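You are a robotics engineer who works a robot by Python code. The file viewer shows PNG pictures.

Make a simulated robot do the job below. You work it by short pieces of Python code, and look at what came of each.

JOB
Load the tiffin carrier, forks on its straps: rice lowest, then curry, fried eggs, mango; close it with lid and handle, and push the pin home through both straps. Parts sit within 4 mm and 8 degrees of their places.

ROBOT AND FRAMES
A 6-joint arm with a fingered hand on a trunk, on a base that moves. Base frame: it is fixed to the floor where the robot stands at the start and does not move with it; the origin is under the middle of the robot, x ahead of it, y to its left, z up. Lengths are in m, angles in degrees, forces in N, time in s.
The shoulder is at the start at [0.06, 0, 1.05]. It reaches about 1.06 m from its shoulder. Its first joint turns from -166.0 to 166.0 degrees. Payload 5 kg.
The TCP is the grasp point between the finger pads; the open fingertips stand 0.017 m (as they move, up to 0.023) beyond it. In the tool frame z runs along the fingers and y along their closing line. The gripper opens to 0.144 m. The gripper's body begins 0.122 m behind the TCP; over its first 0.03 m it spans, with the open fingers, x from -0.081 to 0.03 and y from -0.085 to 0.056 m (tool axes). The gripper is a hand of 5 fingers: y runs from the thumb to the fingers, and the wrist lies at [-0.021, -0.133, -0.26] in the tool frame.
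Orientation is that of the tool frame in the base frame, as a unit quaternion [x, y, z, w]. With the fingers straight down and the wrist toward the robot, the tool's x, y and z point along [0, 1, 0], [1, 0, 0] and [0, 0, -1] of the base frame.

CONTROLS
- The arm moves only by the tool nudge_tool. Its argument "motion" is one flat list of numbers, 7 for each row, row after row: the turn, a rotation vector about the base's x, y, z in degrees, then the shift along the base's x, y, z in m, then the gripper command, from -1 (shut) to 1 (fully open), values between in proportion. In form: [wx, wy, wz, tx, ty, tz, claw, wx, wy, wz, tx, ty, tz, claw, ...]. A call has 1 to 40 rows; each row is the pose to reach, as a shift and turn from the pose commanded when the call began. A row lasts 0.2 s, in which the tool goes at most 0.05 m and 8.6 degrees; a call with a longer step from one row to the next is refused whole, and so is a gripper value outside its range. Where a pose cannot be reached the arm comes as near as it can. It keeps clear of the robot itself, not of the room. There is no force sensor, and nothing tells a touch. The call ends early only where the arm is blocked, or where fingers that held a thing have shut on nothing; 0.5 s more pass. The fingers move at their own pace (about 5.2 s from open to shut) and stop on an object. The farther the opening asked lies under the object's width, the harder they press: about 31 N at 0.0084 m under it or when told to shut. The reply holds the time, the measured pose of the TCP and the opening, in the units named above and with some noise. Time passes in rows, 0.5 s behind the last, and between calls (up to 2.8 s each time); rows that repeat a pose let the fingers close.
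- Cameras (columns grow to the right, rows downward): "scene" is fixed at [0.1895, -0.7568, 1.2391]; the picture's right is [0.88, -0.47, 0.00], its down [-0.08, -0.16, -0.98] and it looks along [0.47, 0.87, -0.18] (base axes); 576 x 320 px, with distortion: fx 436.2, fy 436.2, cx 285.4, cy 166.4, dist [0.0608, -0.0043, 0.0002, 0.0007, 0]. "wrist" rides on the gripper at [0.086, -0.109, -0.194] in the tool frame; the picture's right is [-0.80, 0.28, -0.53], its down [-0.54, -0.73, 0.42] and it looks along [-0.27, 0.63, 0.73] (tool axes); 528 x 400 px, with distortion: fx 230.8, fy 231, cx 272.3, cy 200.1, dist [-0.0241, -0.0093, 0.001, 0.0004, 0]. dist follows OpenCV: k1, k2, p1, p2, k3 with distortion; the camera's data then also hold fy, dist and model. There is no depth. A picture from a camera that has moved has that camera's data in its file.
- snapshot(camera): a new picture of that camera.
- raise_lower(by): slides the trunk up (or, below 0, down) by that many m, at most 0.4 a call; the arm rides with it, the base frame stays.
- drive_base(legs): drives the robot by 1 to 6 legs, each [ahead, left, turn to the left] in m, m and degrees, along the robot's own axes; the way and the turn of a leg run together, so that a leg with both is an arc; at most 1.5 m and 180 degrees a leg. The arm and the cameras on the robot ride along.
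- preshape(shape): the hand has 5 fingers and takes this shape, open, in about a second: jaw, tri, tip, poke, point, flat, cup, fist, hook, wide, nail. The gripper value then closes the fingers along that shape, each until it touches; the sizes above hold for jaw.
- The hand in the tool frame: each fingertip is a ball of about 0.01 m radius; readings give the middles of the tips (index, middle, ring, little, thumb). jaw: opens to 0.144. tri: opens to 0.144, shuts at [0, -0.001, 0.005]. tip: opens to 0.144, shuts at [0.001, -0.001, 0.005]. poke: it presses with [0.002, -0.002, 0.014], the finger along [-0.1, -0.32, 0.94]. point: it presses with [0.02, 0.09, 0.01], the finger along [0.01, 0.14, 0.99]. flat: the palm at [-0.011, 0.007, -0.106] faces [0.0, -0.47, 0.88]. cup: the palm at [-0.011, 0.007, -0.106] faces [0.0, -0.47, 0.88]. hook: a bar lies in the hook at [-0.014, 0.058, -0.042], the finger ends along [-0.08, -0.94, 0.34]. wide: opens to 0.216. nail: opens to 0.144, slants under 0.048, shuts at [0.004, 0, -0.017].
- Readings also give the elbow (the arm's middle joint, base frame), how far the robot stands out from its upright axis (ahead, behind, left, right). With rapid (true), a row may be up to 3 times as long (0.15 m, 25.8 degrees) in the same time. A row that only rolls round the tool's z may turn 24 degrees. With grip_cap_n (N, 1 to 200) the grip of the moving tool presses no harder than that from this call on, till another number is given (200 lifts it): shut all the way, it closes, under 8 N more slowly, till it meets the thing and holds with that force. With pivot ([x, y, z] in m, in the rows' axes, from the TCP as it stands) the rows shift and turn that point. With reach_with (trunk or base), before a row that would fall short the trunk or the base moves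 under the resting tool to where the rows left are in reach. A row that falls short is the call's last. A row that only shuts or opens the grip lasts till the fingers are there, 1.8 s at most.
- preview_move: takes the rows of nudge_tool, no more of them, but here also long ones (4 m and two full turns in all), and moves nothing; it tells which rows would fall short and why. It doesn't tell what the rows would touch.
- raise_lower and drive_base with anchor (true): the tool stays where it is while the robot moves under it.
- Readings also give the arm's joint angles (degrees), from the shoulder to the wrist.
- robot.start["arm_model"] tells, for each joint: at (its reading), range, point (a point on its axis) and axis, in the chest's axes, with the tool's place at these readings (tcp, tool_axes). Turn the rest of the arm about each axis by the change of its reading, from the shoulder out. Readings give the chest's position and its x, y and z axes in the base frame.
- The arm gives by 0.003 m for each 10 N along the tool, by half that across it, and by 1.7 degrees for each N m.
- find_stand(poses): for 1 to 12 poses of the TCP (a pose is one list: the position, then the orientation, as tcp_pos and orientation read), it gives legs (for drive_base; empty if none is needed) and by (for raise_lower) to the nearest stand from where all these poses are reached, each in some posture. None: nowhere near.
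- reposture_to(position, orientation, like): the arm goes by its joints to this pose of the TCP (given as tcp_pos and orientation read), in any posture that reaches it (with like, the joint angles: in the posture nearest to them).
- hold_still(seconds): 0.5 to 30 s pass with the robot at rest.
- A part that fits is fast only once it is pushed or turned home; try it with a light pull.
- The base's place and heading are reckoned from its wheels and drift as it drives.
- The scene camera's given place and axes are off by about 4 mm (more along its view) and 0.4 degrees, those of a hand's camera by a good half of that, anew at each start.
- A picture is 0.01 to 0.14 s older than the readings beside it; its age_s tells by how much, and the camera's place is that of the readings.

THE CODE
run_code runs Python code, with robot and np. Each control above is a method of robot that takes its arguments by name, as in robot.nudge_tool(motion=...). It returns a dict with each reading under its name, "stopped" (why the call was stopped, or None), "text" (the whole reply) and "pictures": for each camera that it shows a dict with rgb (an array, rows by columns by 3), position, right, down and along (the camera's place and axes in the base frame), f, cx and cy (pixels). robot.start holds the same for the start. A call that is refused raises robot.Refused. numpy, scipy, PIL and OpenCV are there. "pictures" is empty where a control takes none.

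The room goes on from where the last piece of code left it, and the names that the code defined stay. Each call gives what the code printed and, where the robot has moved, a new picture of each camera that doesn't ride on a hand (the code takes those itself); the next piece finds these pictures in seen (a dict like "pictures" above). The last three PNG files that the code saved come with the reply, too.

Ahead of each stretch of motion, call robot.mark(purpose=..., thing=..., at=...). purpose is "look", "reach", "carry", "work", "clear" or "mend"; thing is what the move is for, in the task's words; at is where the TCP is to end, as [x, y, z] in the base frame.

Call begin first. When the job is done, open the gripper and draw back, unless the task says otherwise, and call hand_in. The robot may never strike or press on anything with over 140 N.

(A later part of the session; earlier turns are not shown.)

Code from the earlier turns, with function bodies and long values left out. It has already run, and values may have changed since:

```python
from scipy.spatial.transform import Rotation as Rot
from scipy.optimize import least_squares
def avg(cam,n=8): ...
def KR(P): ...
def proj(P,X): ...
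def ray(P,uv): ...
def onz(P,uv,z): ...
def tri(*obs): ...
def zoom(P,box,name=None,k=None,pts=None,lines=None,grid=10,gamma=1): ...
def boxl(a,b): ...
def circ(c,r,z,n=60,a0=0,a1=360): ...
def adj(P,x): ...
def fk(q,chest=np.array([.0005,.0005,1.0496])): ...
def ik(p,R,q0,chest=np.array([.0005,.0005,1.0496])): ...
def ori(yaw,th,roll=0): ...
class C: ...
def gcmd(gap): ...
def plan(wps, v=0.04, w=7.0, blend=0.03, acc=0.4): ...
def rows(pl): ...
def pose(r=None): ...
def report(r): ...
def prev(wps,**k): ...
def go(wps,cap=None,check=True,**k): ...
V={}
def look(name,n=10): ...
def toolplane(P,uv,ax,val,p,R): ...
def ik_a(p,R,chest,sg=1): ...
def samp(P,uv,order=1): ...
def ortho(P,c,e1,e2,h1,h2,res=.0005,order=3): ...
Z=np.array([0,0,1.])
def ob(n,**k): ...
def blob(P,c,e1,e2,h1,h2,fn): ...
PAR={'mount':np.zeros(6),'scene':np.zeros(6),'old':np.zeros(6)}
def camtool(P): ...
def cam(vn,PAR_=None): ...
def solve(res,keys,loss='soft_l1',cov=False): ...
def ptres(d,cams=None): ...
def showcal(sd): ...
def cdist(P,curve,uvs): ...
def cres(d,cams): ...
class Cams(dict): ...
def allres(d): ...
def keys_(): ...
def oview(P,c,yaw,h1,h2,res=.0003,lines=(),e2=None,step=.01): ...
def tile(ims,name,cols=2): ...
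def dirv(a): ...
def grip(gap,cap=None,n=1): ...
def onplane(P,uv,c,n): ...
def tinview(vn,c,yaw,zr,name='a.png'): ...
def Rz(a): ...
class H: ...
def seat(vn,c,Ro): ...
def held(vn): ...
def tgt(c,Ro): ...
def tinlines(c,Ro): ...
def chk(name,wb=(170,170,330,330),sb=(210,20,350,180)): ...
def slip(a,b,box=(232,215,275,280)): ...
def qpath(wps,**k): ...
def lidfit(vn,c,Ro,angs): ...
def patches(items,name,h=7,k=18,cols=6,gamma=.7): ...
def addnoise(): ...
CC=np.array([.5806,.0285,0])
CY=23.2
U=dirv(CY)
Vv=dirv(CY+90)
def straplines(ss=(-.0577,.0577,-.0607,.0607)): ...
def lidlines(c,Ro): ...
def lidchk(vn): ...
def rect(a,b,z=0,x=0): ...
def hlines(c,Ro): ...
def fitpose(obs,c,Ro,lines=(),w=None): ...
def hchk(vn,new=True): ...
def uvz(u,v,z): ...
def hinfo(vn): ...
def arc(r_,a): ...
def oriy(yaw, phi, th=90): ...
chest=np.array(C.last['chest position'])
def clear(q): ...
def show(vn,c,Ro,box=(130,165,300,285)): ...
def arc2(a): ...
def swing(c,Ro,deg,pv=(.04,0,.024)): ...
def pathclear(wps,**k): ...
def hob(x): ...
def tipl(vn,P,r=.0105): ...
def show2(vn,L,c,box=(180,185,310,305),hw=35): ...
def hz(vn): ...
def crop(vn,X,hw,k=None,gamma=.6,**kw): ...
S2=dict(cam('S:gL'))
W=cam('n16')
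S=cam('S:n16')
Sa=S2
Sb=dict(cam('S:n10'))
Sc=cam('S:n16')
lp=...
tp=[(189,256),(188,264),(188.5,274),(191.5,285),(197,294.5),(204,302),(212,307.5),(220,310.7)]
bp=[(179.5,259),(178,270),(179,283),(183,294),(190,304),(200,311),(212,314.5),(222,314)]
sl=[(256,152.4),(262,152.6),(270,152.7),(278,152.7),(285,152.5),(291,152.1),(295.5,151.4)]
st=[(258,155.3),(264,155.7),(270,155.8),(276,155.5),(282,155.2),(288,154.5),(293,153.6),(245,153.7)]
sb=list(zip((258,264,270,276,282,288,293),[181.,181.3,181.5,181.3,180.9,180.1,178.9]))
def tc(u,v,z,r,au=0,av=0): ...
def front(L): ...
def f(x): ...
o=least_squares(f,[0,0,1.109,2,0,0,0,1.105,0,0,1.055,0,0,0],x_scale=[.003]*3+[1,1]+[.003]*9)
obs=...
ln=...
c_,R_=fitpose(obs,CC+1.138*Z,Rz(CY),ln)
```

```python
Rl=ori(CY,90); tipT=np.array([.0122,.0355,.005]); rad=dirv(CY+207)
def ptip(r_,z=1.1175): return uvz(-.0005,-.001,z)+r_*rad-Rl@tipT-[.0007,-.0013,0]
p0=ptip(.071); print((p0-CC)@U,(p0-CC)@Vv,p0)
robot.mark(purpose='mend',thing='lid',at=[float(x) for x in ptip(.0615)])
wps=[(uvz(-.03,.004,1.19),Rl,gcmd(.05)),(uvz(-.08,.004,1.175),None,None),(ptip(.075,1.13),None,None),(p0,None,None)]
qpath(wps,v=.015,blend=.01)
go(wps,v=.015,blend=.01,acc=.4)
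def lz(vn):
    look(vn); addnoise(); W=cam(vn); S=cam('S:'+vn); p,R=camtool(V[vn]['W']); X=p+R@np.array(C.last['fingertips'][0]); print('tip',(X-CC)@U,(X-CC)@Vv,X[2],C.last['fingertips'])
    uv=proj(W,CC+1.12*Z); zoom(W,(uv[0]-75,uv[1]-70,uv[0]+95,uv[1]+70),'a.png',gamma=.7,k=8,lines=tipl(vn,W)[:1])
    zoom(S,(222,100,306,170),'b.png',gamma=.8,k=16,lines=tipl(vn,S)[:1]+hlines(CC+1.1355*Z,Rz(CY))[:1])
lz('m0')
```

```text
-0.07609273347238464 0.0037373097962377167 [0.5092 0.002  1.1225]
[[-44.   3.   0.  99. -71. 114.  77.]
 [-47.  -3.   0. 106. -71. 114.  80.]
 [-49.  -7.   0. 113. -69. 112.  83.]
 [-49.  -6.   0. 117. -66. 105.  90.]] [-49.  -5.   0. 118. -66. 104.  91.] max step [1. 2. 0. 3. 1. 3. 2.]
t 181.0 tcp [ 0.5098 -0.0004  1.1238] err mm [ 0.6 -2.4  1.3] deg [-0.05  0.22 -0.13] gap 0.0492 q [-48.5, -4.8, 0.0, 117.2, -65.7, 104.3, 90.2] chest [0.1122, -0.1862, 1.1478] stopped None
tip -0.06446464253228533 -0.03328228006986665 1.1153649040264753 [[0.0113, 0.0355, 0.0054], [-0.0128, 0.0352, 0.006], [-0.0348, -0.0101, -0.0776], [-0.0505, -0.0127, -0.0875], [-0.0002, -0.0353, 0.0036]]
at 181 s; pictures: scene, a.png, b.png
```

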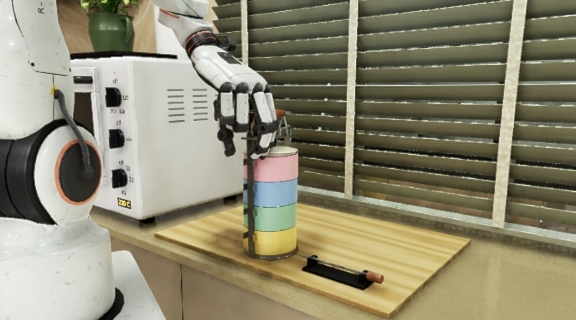

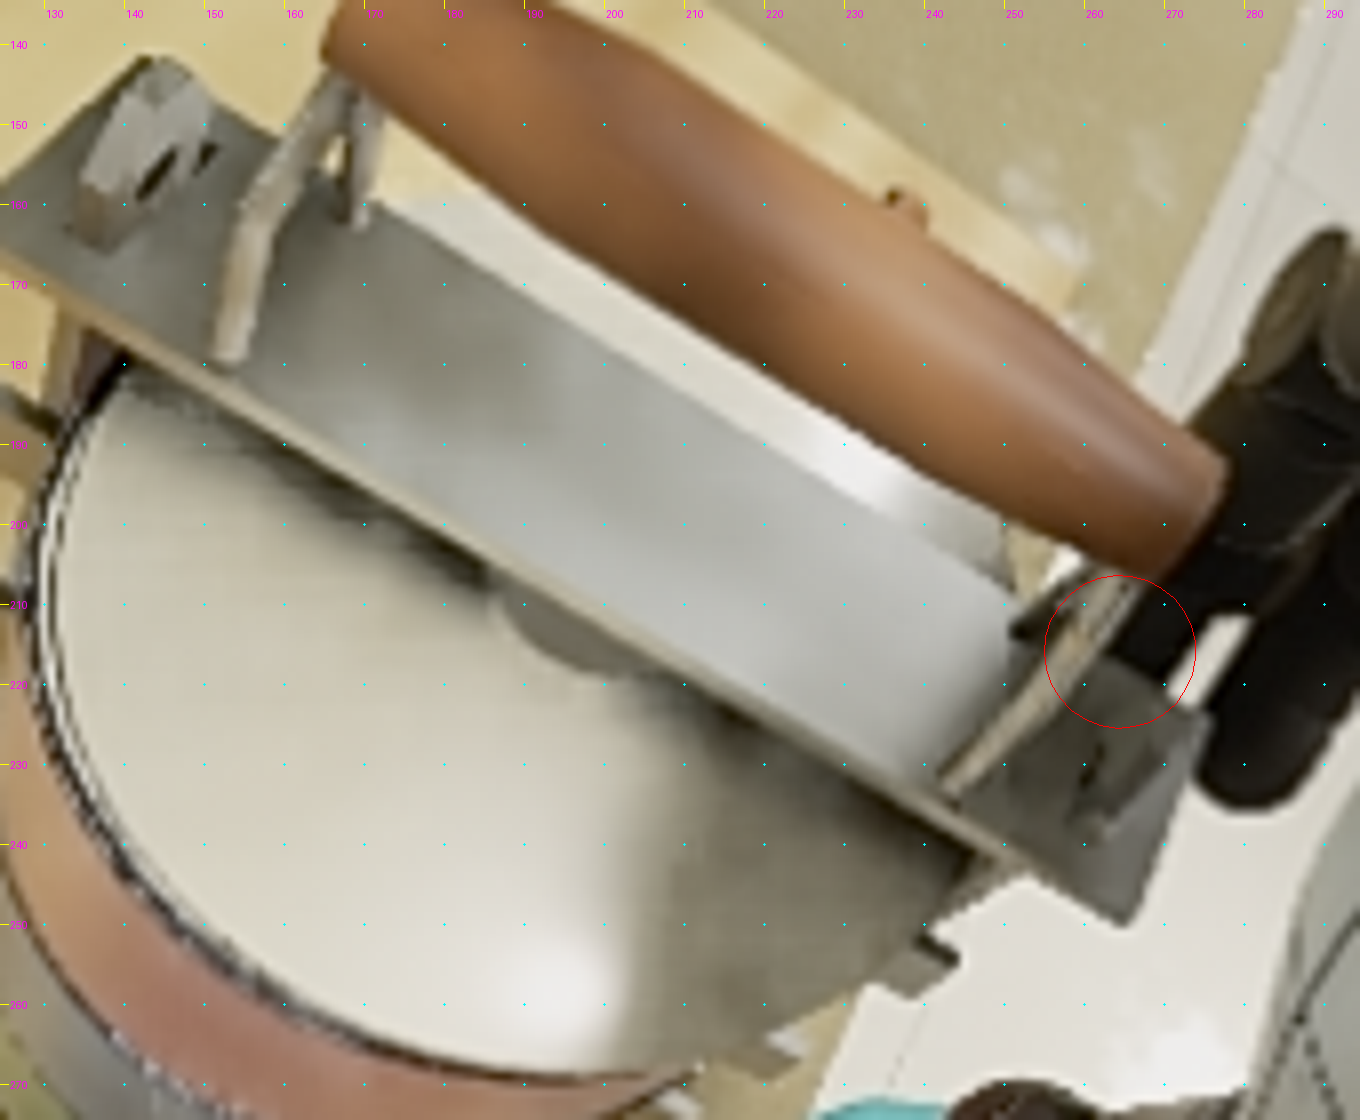

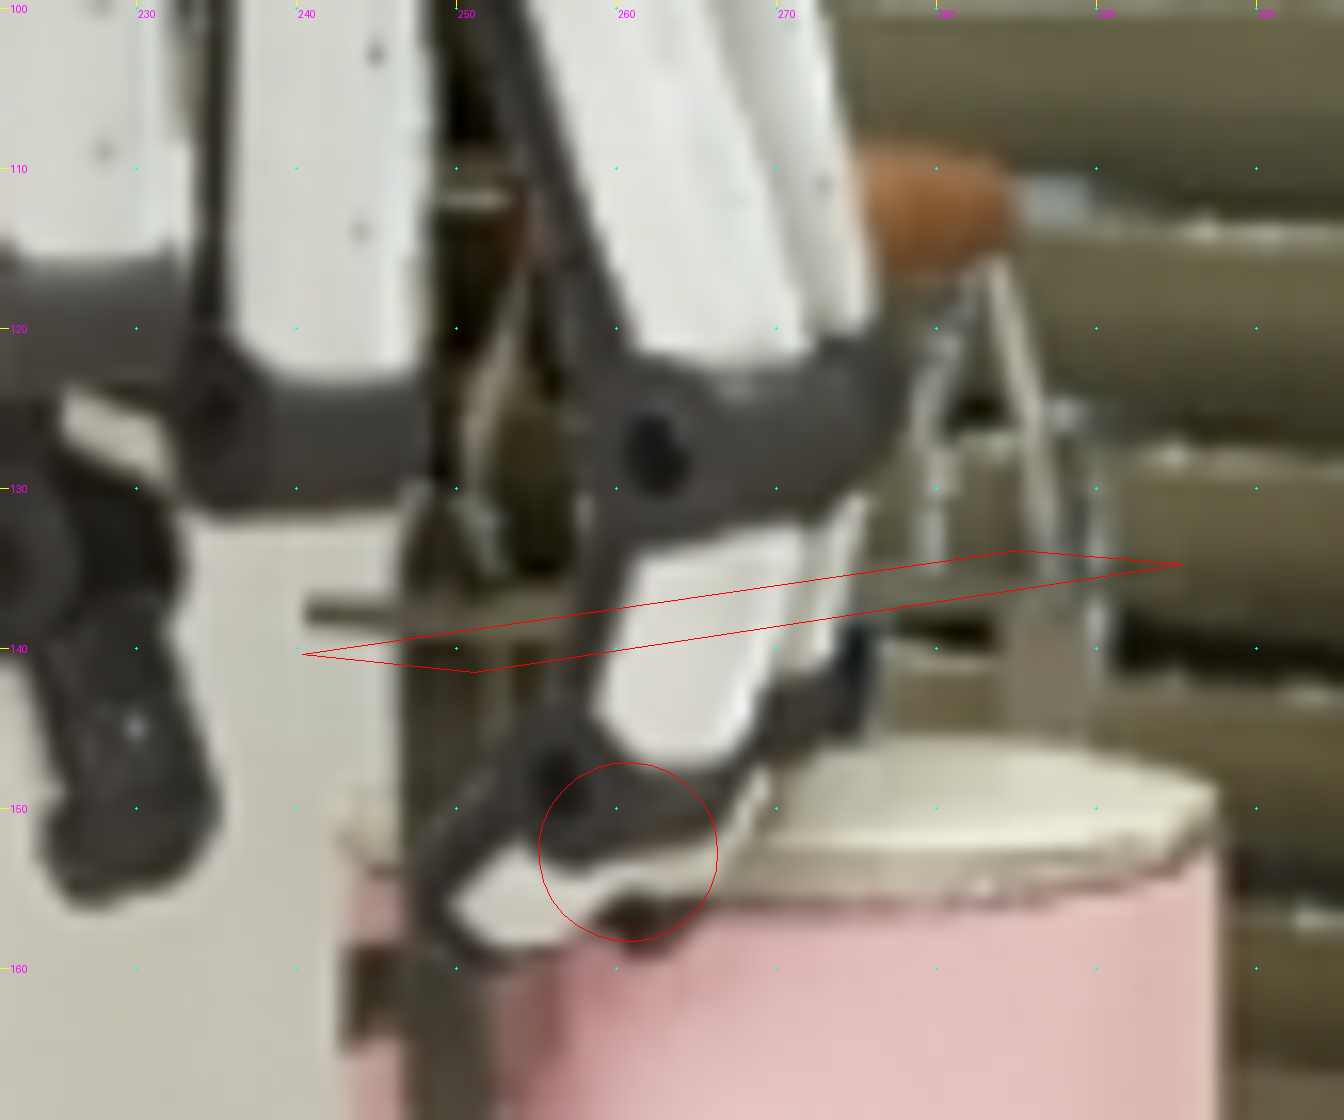

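```python
go([(ptip(.0615),None,None)],v=.002,acc=.5)
lz('m1')
```

```text
t 182.5 tcp [0.5156 0.0092 1.1227] err mm [ 0.3 -0.1  0.2] deg [-0.05  0.22 -0.13] gap 0.0492 q [-48.7, -3.3, 0.0, 115.6, -65.8, 104.7, 90.1] chest [0.1123, -0.1861, 1.1478] stopped None
tip -0.056176243256096894 -0.02830759222523586 1.1157475975219602 [[0.0113, 0.0355, 0.0054], [-0.0128, 0.0352, 0.006], [-0.0348, -0.0101, -0.0776], [-0.0505, -0.0127, -0.0875], [-0.0002, -0.0353, 0.0036]]
at 183 s; pictures: scene, a.png, b.png
```

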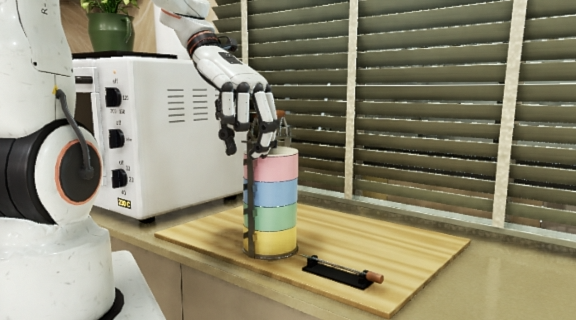

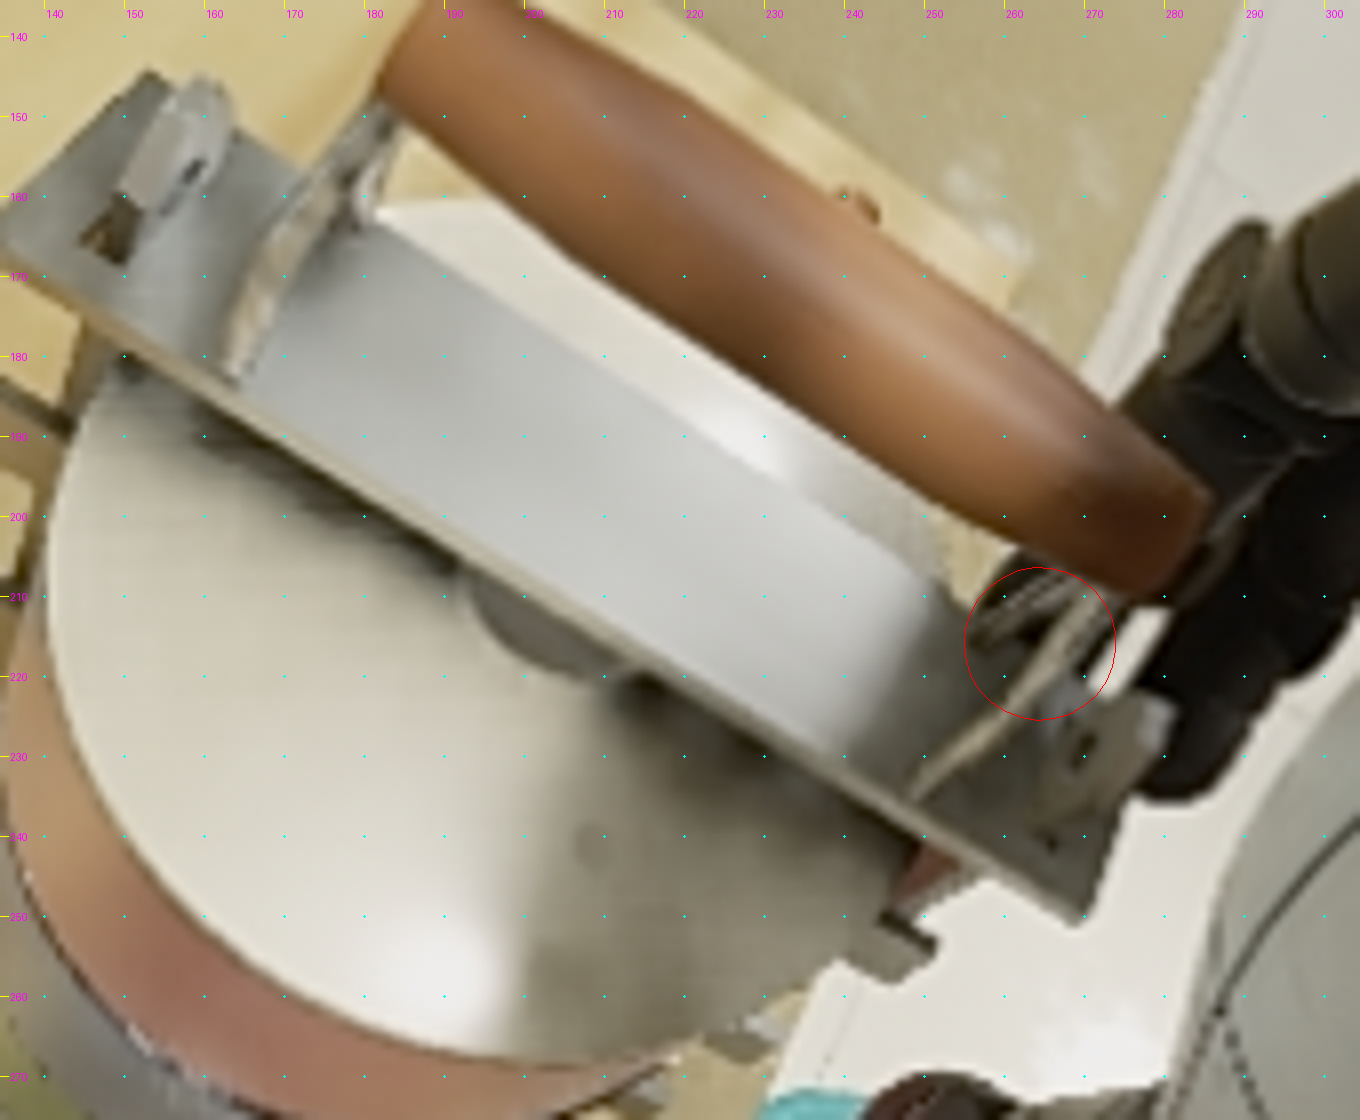

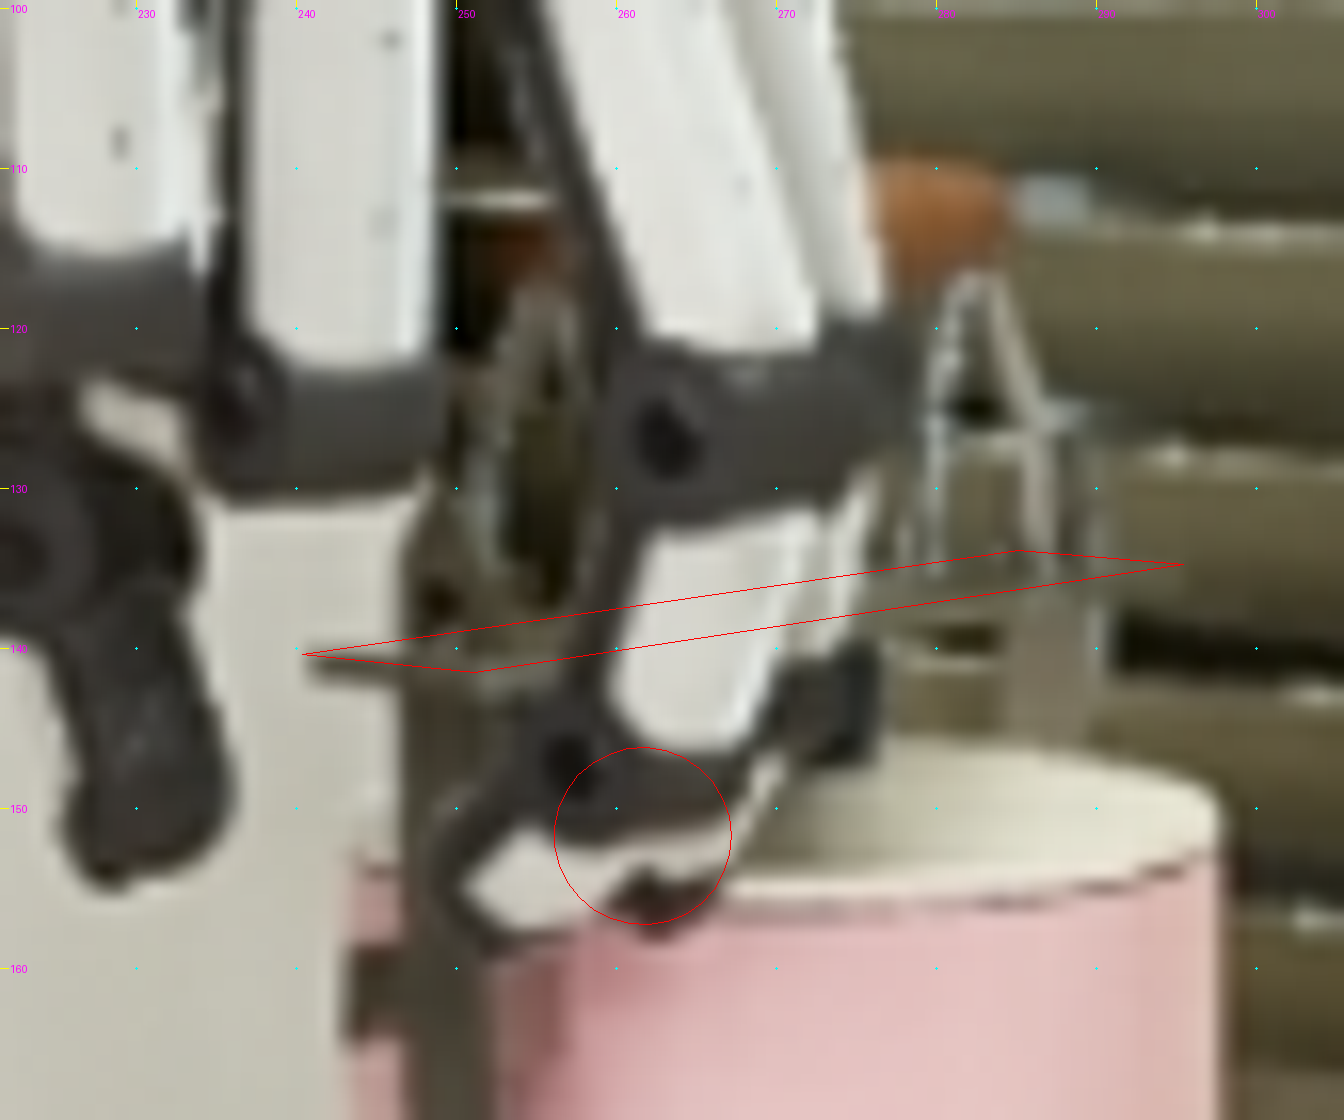

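```python
def clear(q):
    p,R,pts,_=fk(q,chest)
    chain=[pts[3],pts[4],pts[5],pts[6],p+R@[-.02,-.05,-.15]]
    X=np.concatenate([np.linspace(a,b,15) for a,b in zip(chain[:-1],chain[1:])]+[[p+R@[.086,-.109,-.194]]])
    u=(X-CC)@U; v=(X-CC)@Vv
    dc=np.hypot(np.maximum(np.hypot(u,v)-.07,0),np.maximum(X[:,2]-1.195,0)).min()
    do=np.hypot(np.maximum(.358-v,0),np.maximum(X[:,2]-1.31,0)).min()
    return np.round([dc,do,.38-u.max()],3)
KN=np.array([.654,-.215,.918])
for roll in(0,-15,15):
    wps=[(uvz(-.105,0,1.125),None,None),(uvz(-.11,-.1,1.11),ori(55,90,roll/2),None),(KN+.07*Z,ori(110,90,roll),None),(KN+.04*Z,ori(113,90,roll),None)]
    print(roll); qpath(wps); pathclear(wps)
tile([crop(v,KN+.02*Vv,.05,pts=[KN]) for v in('preB','gB','S:m1','n11','m0','preG')],'a.png',3)
zoom(cam('S:m1'),(295,245,395,295),'b.png',k=15,gamma=.7)
```

```text
0
[[ -49.   -6.   -0.  118.  -66.  105.   91.]
 [ -44.  -19.   -0.  131.  -65.   90.   81.]
 [ -28.  -28.   -0.  140.  -57.   63.   61.]
 [  -7.  -22.   -0.  143.  -32.   30.   29.]
 [   9.   -7.   -0.  137.   34.   21.  -59.]
 [  15.    6.   -0.  132.   56.   29. -101.]] [  15.    6.   -0.  132.   56.   29. -101.] max step [ 7.  6.  0.  4. 26. 12. 33.]
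16 min clear [0.075 0.232 0.378] maxerr 1.6488054218417234e-06 qend [  15.    6.   -0.  132.   56.   29. -101.]
-15
[[-49.  -6.   0. 118. -66. 105.  91.]
 [-47. -18.  -0. 132. -69.  92.  84.]
 [-35. -30.  -0. 145. -69.  66.  74.]
 [-10. -29.  -0. 152. -59.  21.  62.]
 [ 13. -11.  -0. 148. -70. -22.  66.]
 [ 22.   6.  -0. 141. -67. -40.  53.]] [ 22.   6.  -0. 141. -67. -40.  53.] max step [ 9.  8.  0.  5. 36. 16. 34.]
16 min clear [0.083 0.232 0.378] maxerr 1.619248647708586e-06 qend [ 22.   6.  -0. 141. -67. -40.  53.]
15
[[-49.  -6.  -0. 118. -66. 105.  91.]
 [-41. -19.  -0. 130. -61.  89.  77.]
 [-22. -25.  -0. 136. -46.  64.  49.]
 [ -5. -15.  -0. 134. -24.  43.  13.]
 [  6.   0.  -0. 126.   1.  37. -33.]
 [ 10.  11.  -0. 120.  13.  37. -60.]] [ 10.  11.  -0. 120.  13.  37. -60.] max step [ 7.  6.  0.  4.  9.  9. 16.]
16 min clear [0.071 0.233 0.378] maxerr 1.7217792842447502e-06 qend [ 10.  11.  -0. 120.  13.  37. -60.]
at 183 s; pictures: a.png, b.png
```

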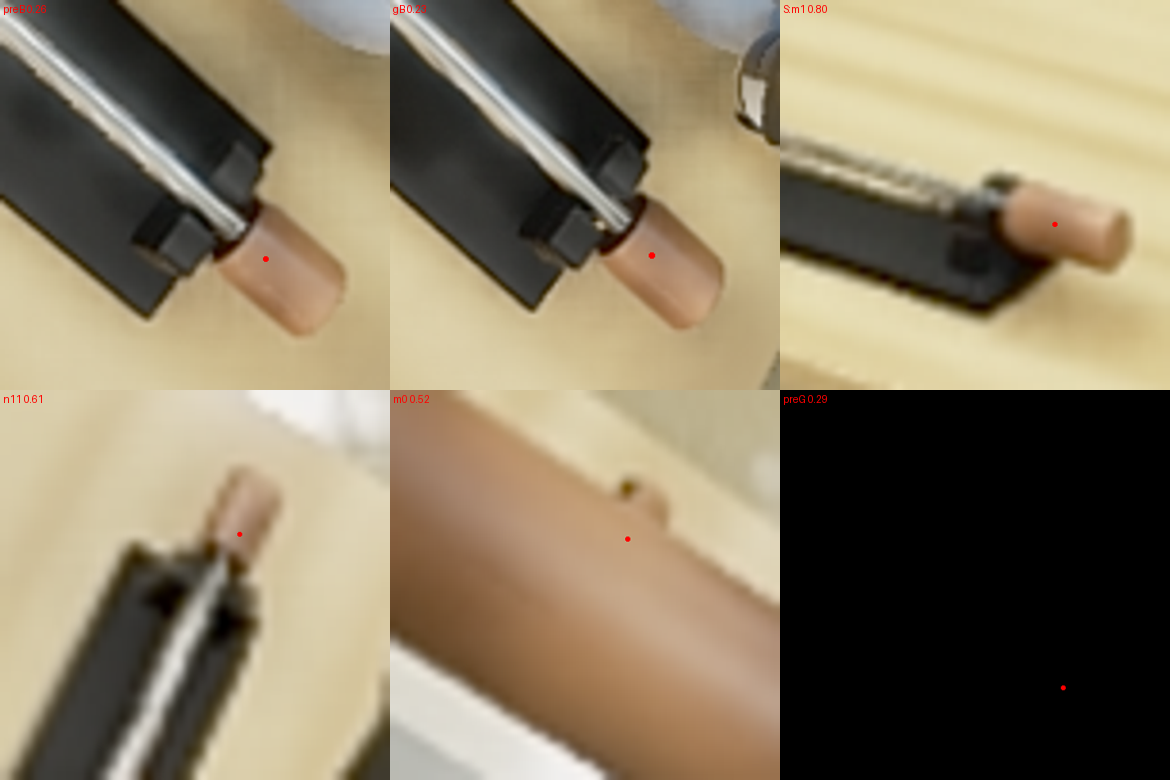

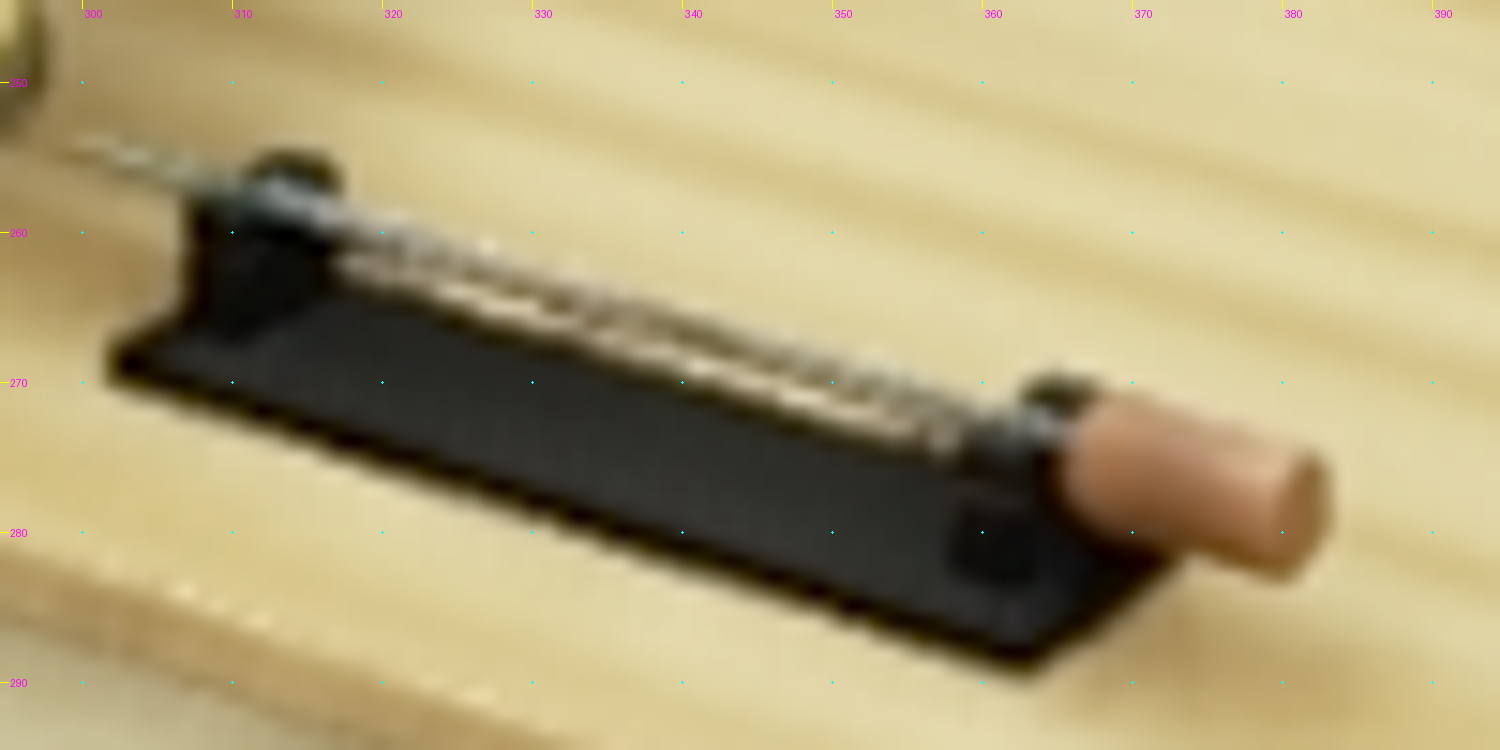

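```python
for v,n in(('preB','a.png'),('gB','b.png')):
    P=cam(v); uv=proj(P,KN+.012*Vv); zoom(P,(uv[0]-42,uv[1]-36,uv[0]+38,uv[1]+34),n,k=16,gamma=.5)
ims=[]
for v in('preB','gB'):
    P=cam(v); uv=proj(P,PAR['pintip']-.015*Vv); ims.append(zoom(P,(uv[0]-40,uv[1]-35,uv[0]+40,uv[1]+35),k=10,gamma=.6))
tile(ims,'w.png')
```

```text
at 183 s; pictures: a.png, b.png, w.png
```

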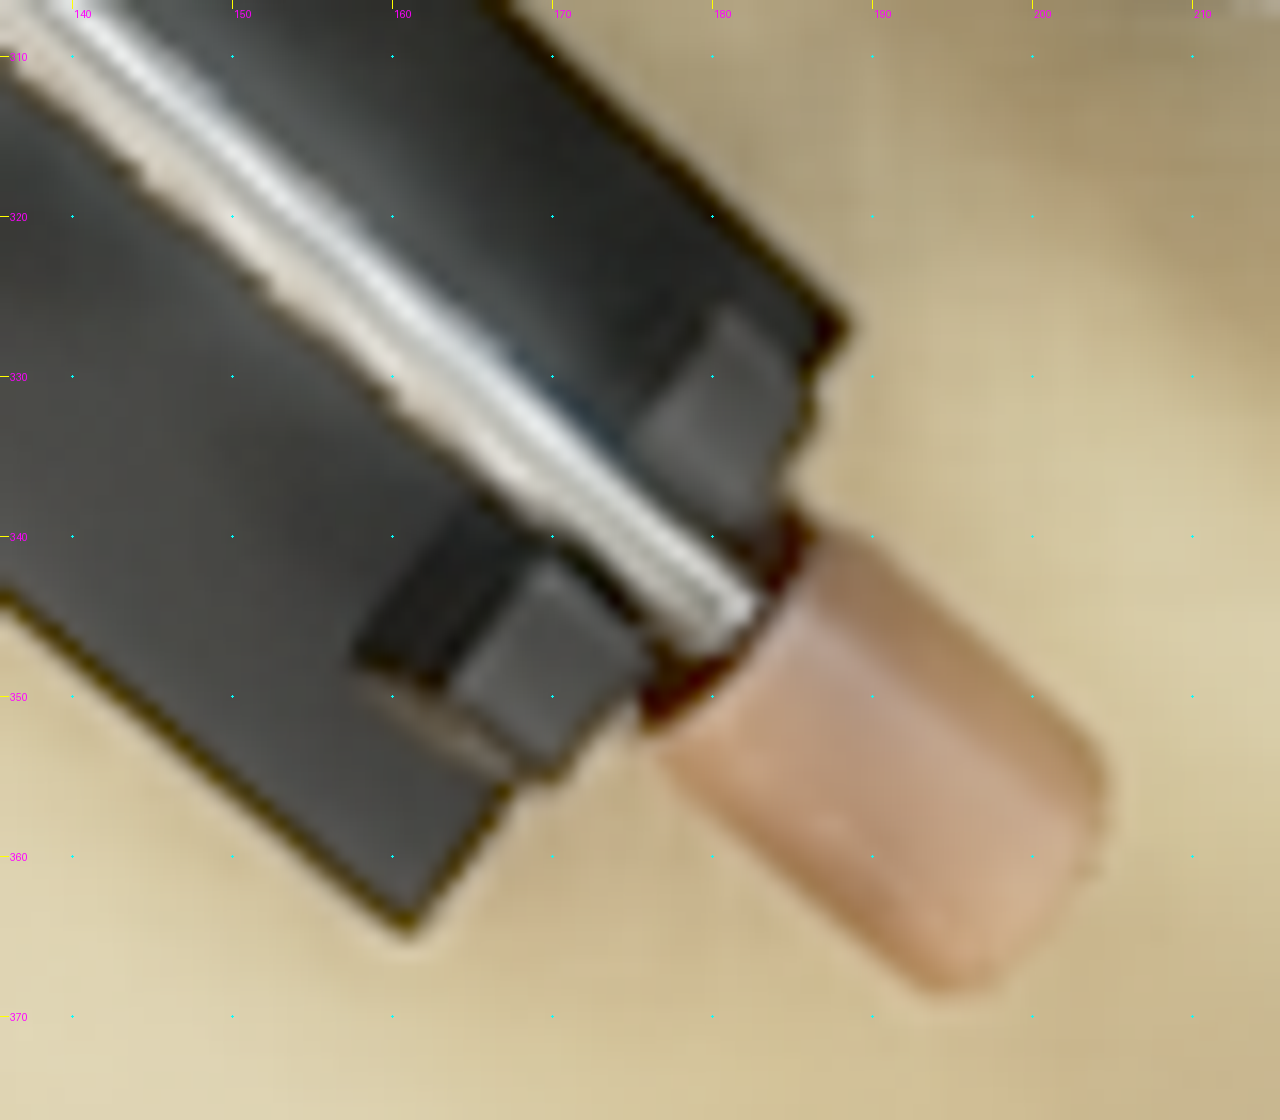

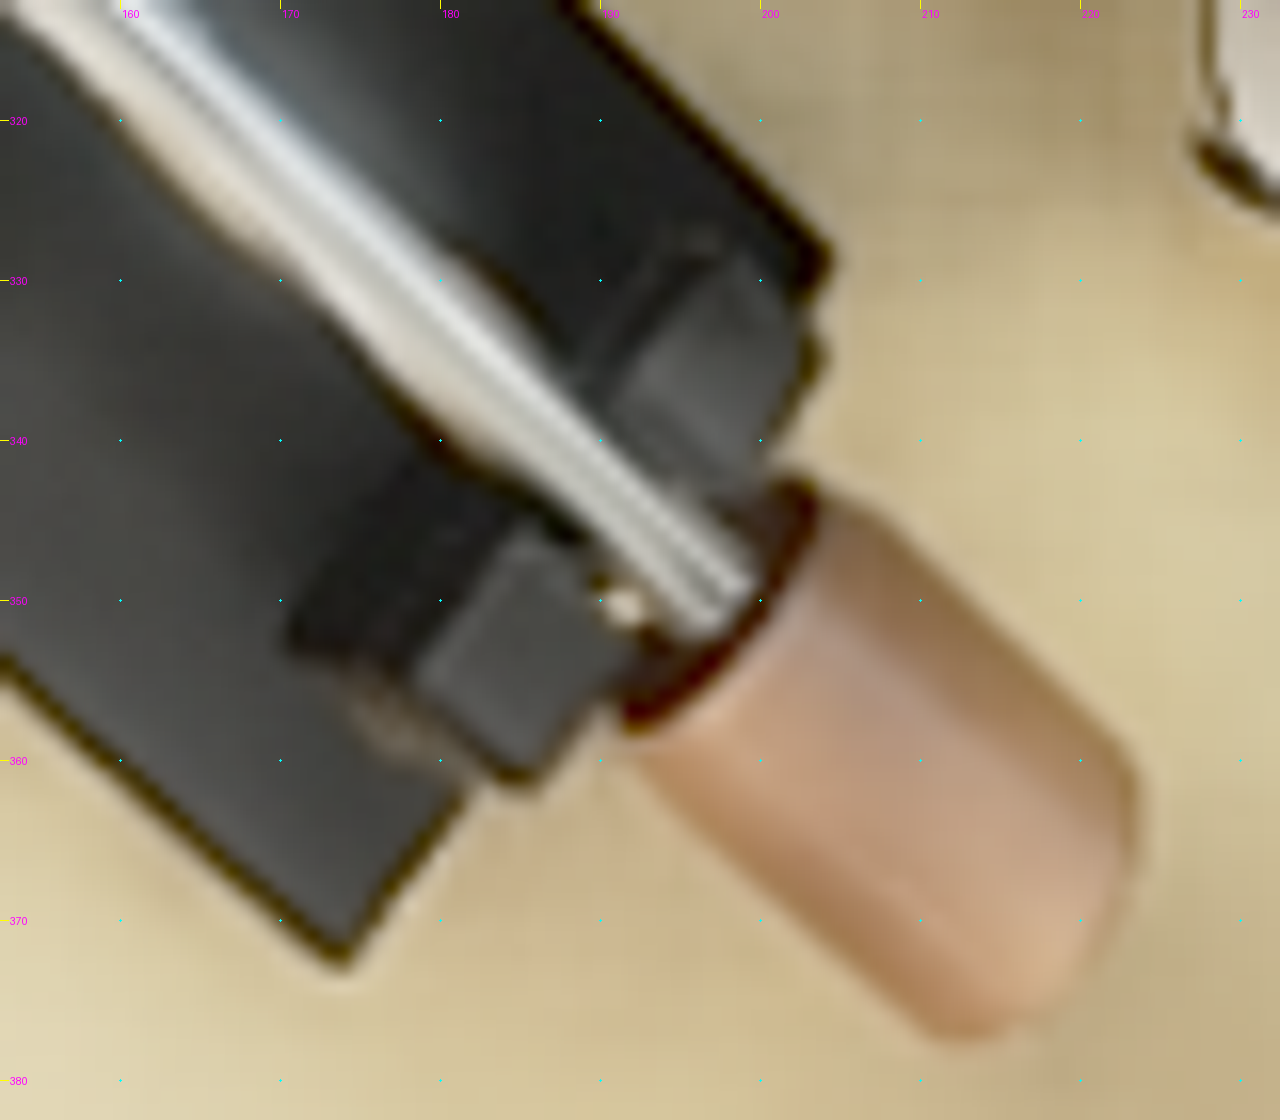

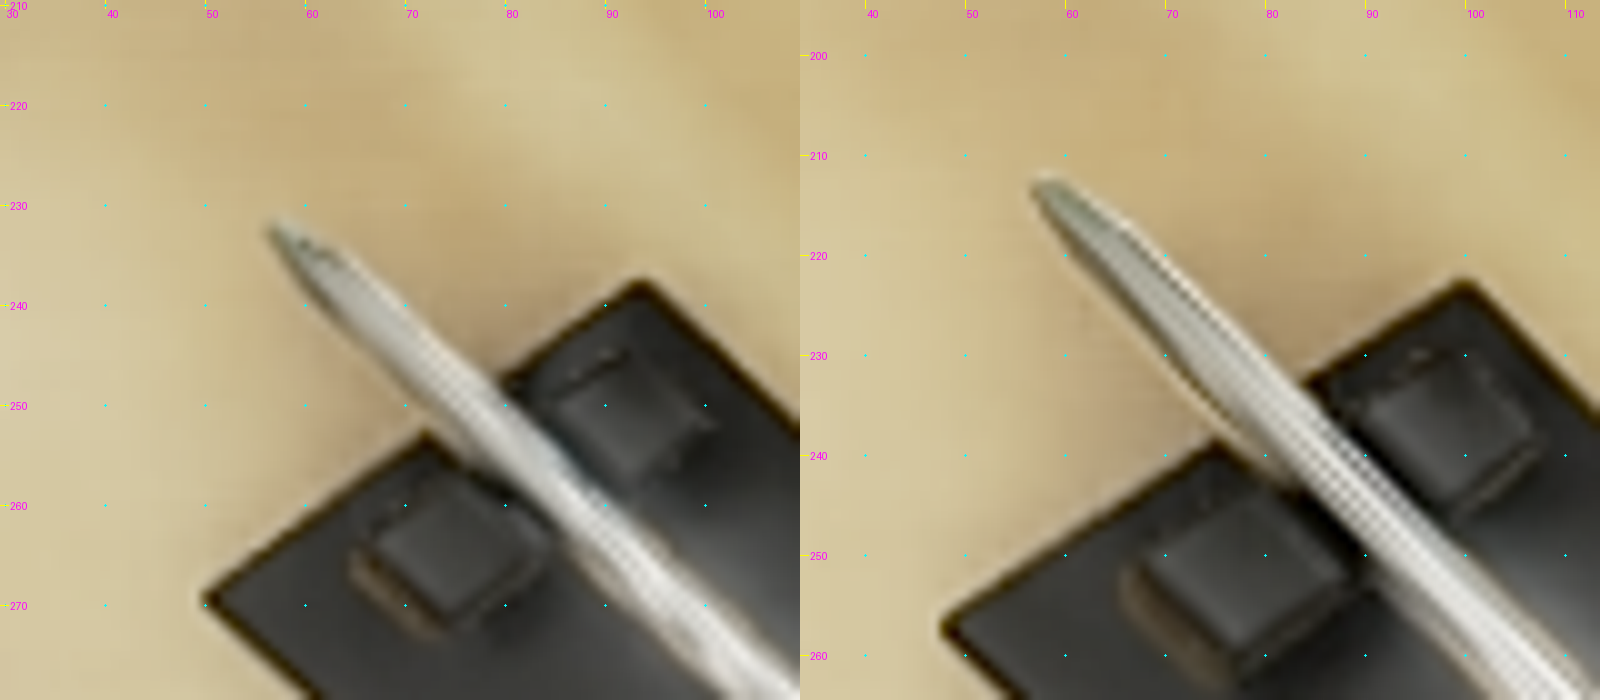

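```python
A=cam('preB');B=cam('gB');S=cam('S:m1')
def uvp(X): return np.round([(X-CC)@U,(X-CC)@Vv,X[2]],4)
F={}
for n,ob in dict(tip=[(A,(56.8,231.8)),(B,(57.5,212.6)),(S,(299.8,254))],front=[(A,(180.3,345.2)),(B,(196.6,350))],rear=[(A,(199.5,362)),(B,(218,369.5)),(S,(381.2,279))],
    postNo=[(A,(169.3,355.8)),(B,(185,362.3)),(S,(361.5,276))],postNof=[(A,(163,349.8)),(B,(178,355.5)),(S,(357.8,275))],postFo=[(A,(186.8,331.5)),(B,(204,334.5)),(S,(368.3,270))],postNi=[(A,(176,348.3)),(B,(192,352.5))]).items():
    F[n],r=tri(*ob); print(n,uvp(F[n]),r)
z0=F['rear'][2]
for P,pts in((A,[(180.3,345.2),(199.5,362),(195,345),(185,362)]),(B,[(196.6,350),(218,369.5),(214,350.5),(201,368.8)])):
    print([uvp(onz(P,p,z0)) for p in pts])
for P,pts in((A,[(169.3,355.8),(163,349.8),(186.8,331.5),(176,348.3)]),(B,[(185,362.3),(178,355.5),(204,334.5),(192,352.5)])):
    print([uvp(onz(P,p,F['postNo'][2])) for p in pts])
```

```text
tip [-0.0276 -0.0978  0.9192] [array([-0.4, -0.4]), array([0.9, 0.6]), array([-0.1, -0. ])]
front [-0.0264 -0.2478  0.9069] [array([ 0.1, -0.4]), array([-0.1,  0.4])]
rear [-0.0283 -0.269   0.9185] [array([-0.5, -0.5]), array([0.1, 0.6]), array([ 0.2, -0.1])]
postNo [-0.0401 -0.239   0.9197] [array([-0.8, -0.4]), array([-0.5,  0.6]), array([ 0.6, -0.2])]
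postNof [-0.0396 -0.2313  0.9189] [array([-0.6, -0.3]), array([-0.3,  0.4]), array([ 0.4, -0.1])]
postFo [-0.017  -0.2384  0.9218] [array([-0.4, -0.2]), array([0.6, 0.2]), array([-0.1,  0.1])]
postNi [-0.0303 -0.2459  0.9066] [array([ 0.1, -0.8]), array([-0.1,  0.9])]
[array([-0.0282, -0.2431,  0.9185]), array([-0.0284, -0.2697,  0.9185]), array([-0.0202, -0.2556,  0.9185]), array([-0.0358, -0.2568,  0.9185])]
[array([-0.0282, -0.2419,  0.9185]), array([-0.028 , -0.2686,  0.9185]), array([-0.0199, -0.2557,  0.9185]), array([-0.0357, -0.2546,  0.9185])]
[array([-0.04  , -0.2399,  0.9197]), array([-0.0396, -0.2316,  0.9197]), array([-0.0166, -0.2397,  0.9197]), array([-0.0324, -0.2409,  0.9197])]
[array([-0.0397, -0.2391,  0.9197]), array([-0.0394, -0.2309,  0.9197]), array([-0.0167, -0.2389,  0.9197]), array([-0.0318, -0.2392,  0.9197])]
at 183 s; pictures: none, as the robot has not moved
```

```python
Rp=ori(113,90); pk=uvz(-.028,-.2595,.9242)-[.0007,-.0013,0]
wps=[(uvz(-.108,-.001,1.127),None,None),(uvz(-.115,-.09,1.125),ori(55,90),None),(uvz(-.04,-.235,1.08),ori(108,90),None),(pk+.09*Z,Rp,None),(pk+.028*Z,Rp,gcmd(.03))]
qpath(wps,v=.03,w=6,blend=.02); pathclear(wps,v=.03,w=6,blend=.02)
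print(np.array([uvp(p) for p,R,g in plan(wps,v=.03,w=6,blend=.02)[:6]]))
robot.mark(purpose='reach',thing='pin',at=[float(x) for x in pk])
```

```text
[[ -49.   -5.   -0.  118.  -66.  105.   91.]
 [ -47.  -17.   -0.  128.  -66.   97.   84.]
 [ -37.  -28.   -0.  136.  -62.   79.   68.]
 [ -20.  -30.   -0.  140.  -48.   54.   45.]
 [  -2.  -25.   -0.  138.  -16.   35.    2.]
 [  11.  -13.   -0.  131.   20.   36.  -55.]
 [  16.   -0.   -0.  129.   40.   35.  -86.]
 [  16.    7.   -0.  131.   58.   29. -103.]] [  16.    7.   -0.  131.   58.   29. -103.] max step [ 6.  4.  0.  4. 14.  9. 20.]
22 min clear [0.089 0.232 0.374] maxerr 1.9336269487836663e-06 qend [  16.    7.   -0.  131.   58.   29. -103.]
[[-0.0793  0.0054  1.1238]
 [-0.1001 -0.0001  1.1261]
 [-0.109  -0.0141  1.1267]
 [-0.1103 -0.0303  1.1263]
 [-0.1116 -0.0465  1.126 ]
 [-0.1129 -0.0633  1.1256]]
at 183 s; pictures: none, as the robot has not moved
```

```python
go(wps,v=.03,w=6,blend=.02)
def pinl(c,Ro):
    ring=lambda x,r:np.array([[x,r*np.cos(a),r*np.sin(a)] for a in np.linspace(0,6.283,24)])
    return [l@Ro.T+c for l in(ring(0,.008),ring(-.0265,.008),np.linspace([0,0,0],[.1445,0,0],12))]
Pc=uvz(-.028,-.2425,.9187); PR=Rz(113.05)
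def pz(vn,c,Ro,new=True,extra=[]):
    W=cam(vn);S=cam('S:'+vn); L=pinl(c,Ro)+extra; uv=proj(W,np.concatenate(pinl(c,Ro))); lo=uv.min(0)-25; hi=np.maximum(uv.max(0)+25,[300,280])
    zoom(W,(*lo,*hi),'a.png',gamma=.7,lines=L+tipl(vn,W,.0095)); uv=proj(S,np.concatenate(pinl(c,Ro))); lo=uv.min(0)-[18,25]; hi=uv.max(0)+18
    zoom(S,(*lo,*hi),'b.png',gamma=.8,lines=L+tipl(vn,S,.0095)); print(V[vn]['r']['fingertips'],uvp(camtool(V[vn]['W'])[0]),uvp(pose(V[vn]['r'])[0]),uvp(V[vn]['cp']))
look('p0'); addnoise(); pz('p0',Pc,PR)
```

```text
t 188.1 tcp [ 0.6566 -0.221   0.9539] err mm [ 0.2 -1.3  1.7] deg [ 0.1  -0.06  0.  ] gap 0.0283 q [15.6, 7.0, 0.0, 131.2, 57.4, 28.5, -102.2] chest [0.1115, -0.1887, 1.1456] stopped None
[[0.0116, 0.0251, 0.0058], [-0.0125, 0.0253, 0.0052], [-0.0348, -0.0101, -0.0776], [-0.0523, -0.0119, -0.0877], [-0.0006, -0.0269, 0.0049]] [-0.0269 -0.2591  0.9516] [-0.0284 -0.2593  0.9539] [-0.0281 -0.258   0.9522]
at 188 s; pictures: scene, a.png, b.png
```

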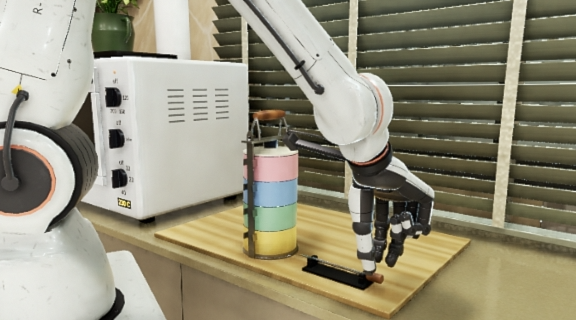

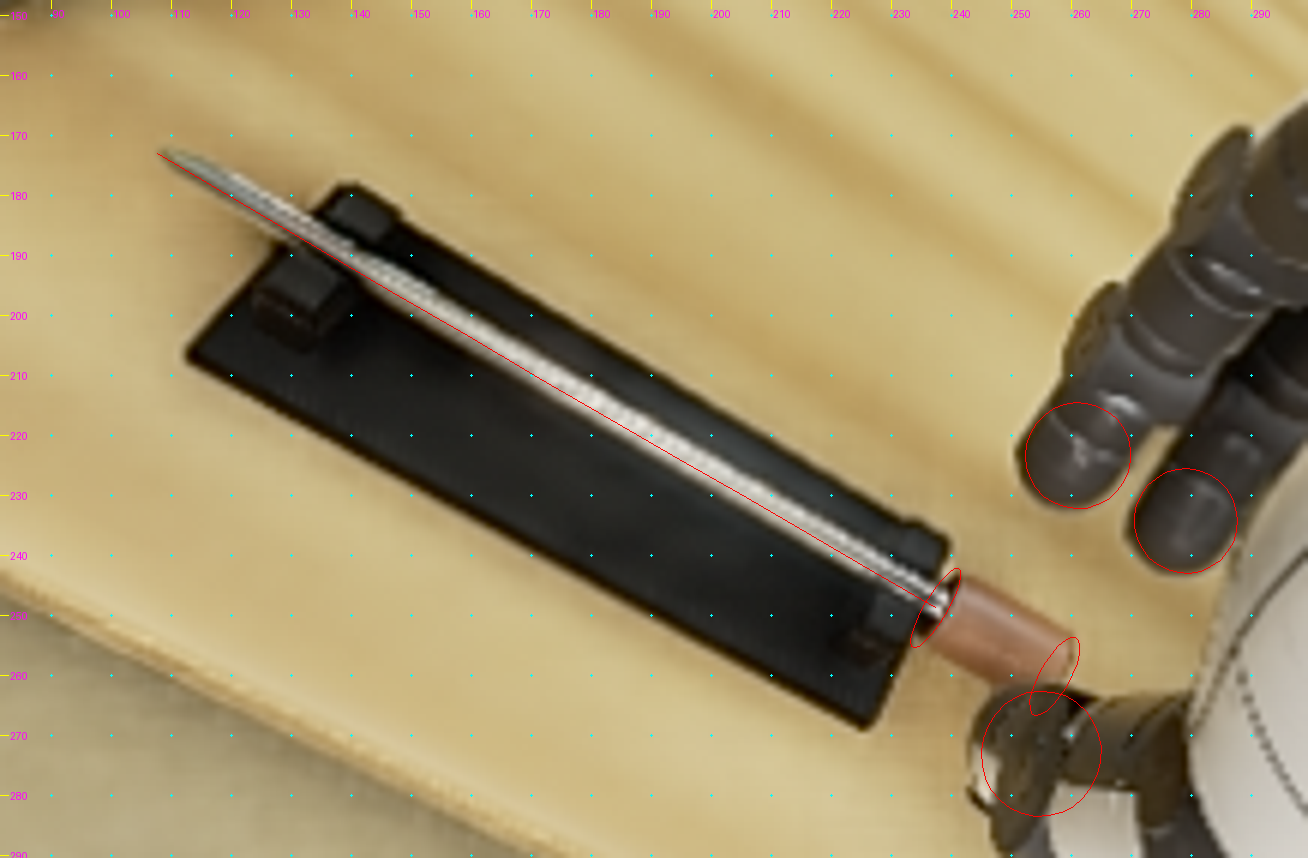

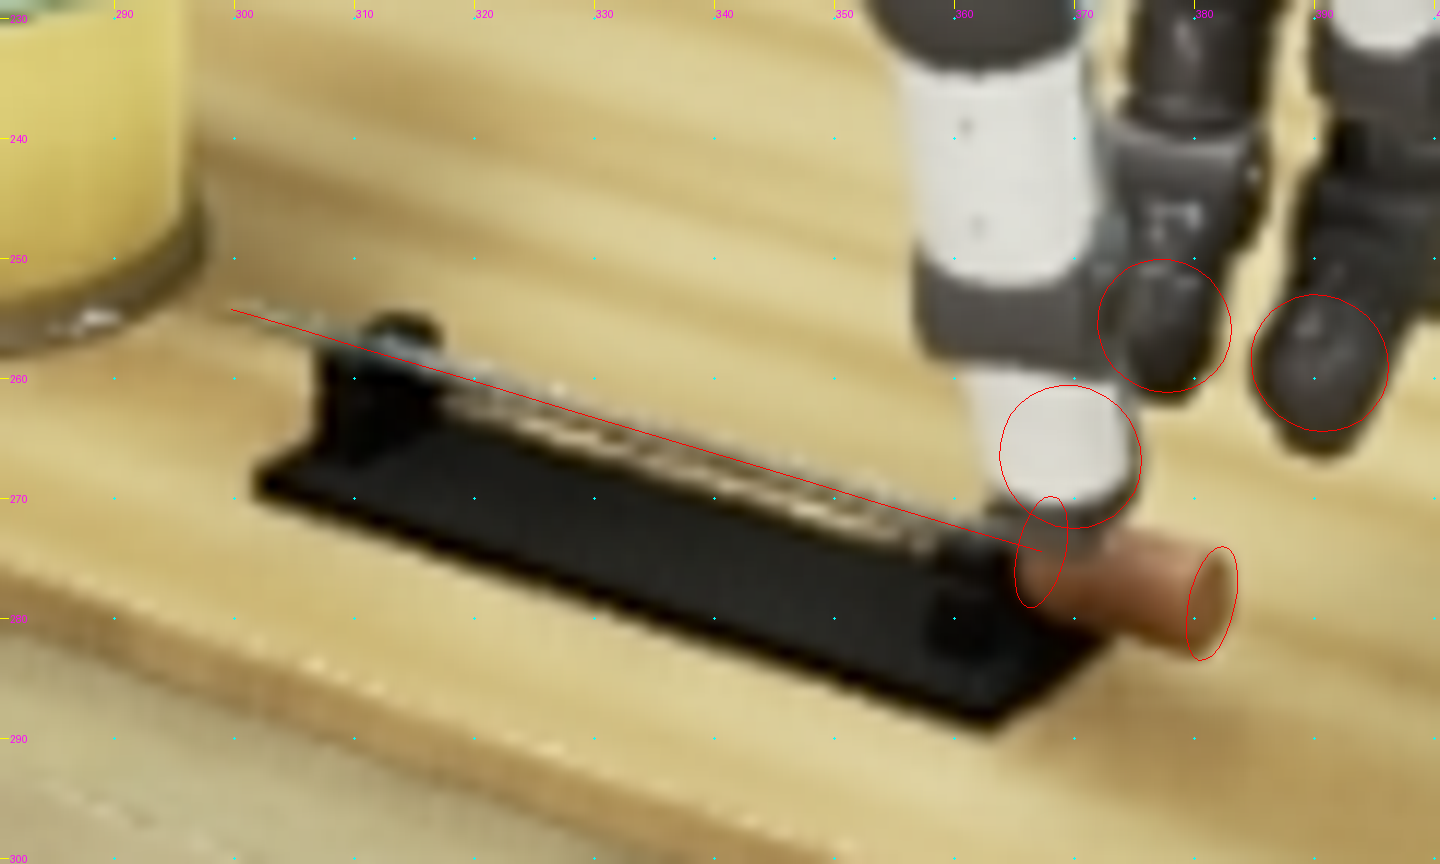

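```python
go([(pk-.0004*Vv,None,None)],v=.008,acc=.4)
look('p1'); addnoise()
grip(.010,cap=7)
look('p2'); addnoise(); pz('p2',Pc,PR)
tile([zoom(cam(v),(225,210,300,285),gamma=.6,k=10) for v in('p1','p2')],'w.png')
```

```text
t 189.7 tcp [ 0.6582 -0.2217  0.9253] err mm [ 1.7 -1.6  1.1] deg [-0. -0.  0.] gap 0.0298 q [15.7, 10.9, 0.0, 131.8, 66.9, 26.8, -111.8] chest [0.1115, -0.1887, 1.1456] stopped None
t 191.0 tcp [ 0.6584 -0.2217  0.9254] err mm [ 1.9 -1.6  1.2] deg [ 0.1  -0.06 -0.16] gap 0.015 q [15.7, 10.8, 0.0, 131.8, 67.0, 26.7, -111.8] chest [0.1116, -0.1888, 1.1456] stopped None
[[0.0129, 0.0159, 0.006], [-0.0131, 0.0158, 0.0044], [-0.0348, -0.0089, -0.0861], [-0.0512, -0.0101, -0.0942], [0.0002, -0.0183, 0.0046]]
[[0.0129, 0.0159, 0.006], [-0.0131, 0.0158, 0.0044], [-0.0348, -0.0089, -0.0861], [-0.0512, -0.0101, -0.0942], [0.0002, -0.0183, 0.0046]] [-0.0278 -0.2594  0.9232] [-0.0271 -0.2606  0.9254] [-0.0281 -0.2584  0.9242]
at 191 s; pictures: scene, a.png, b.png, w.png
```

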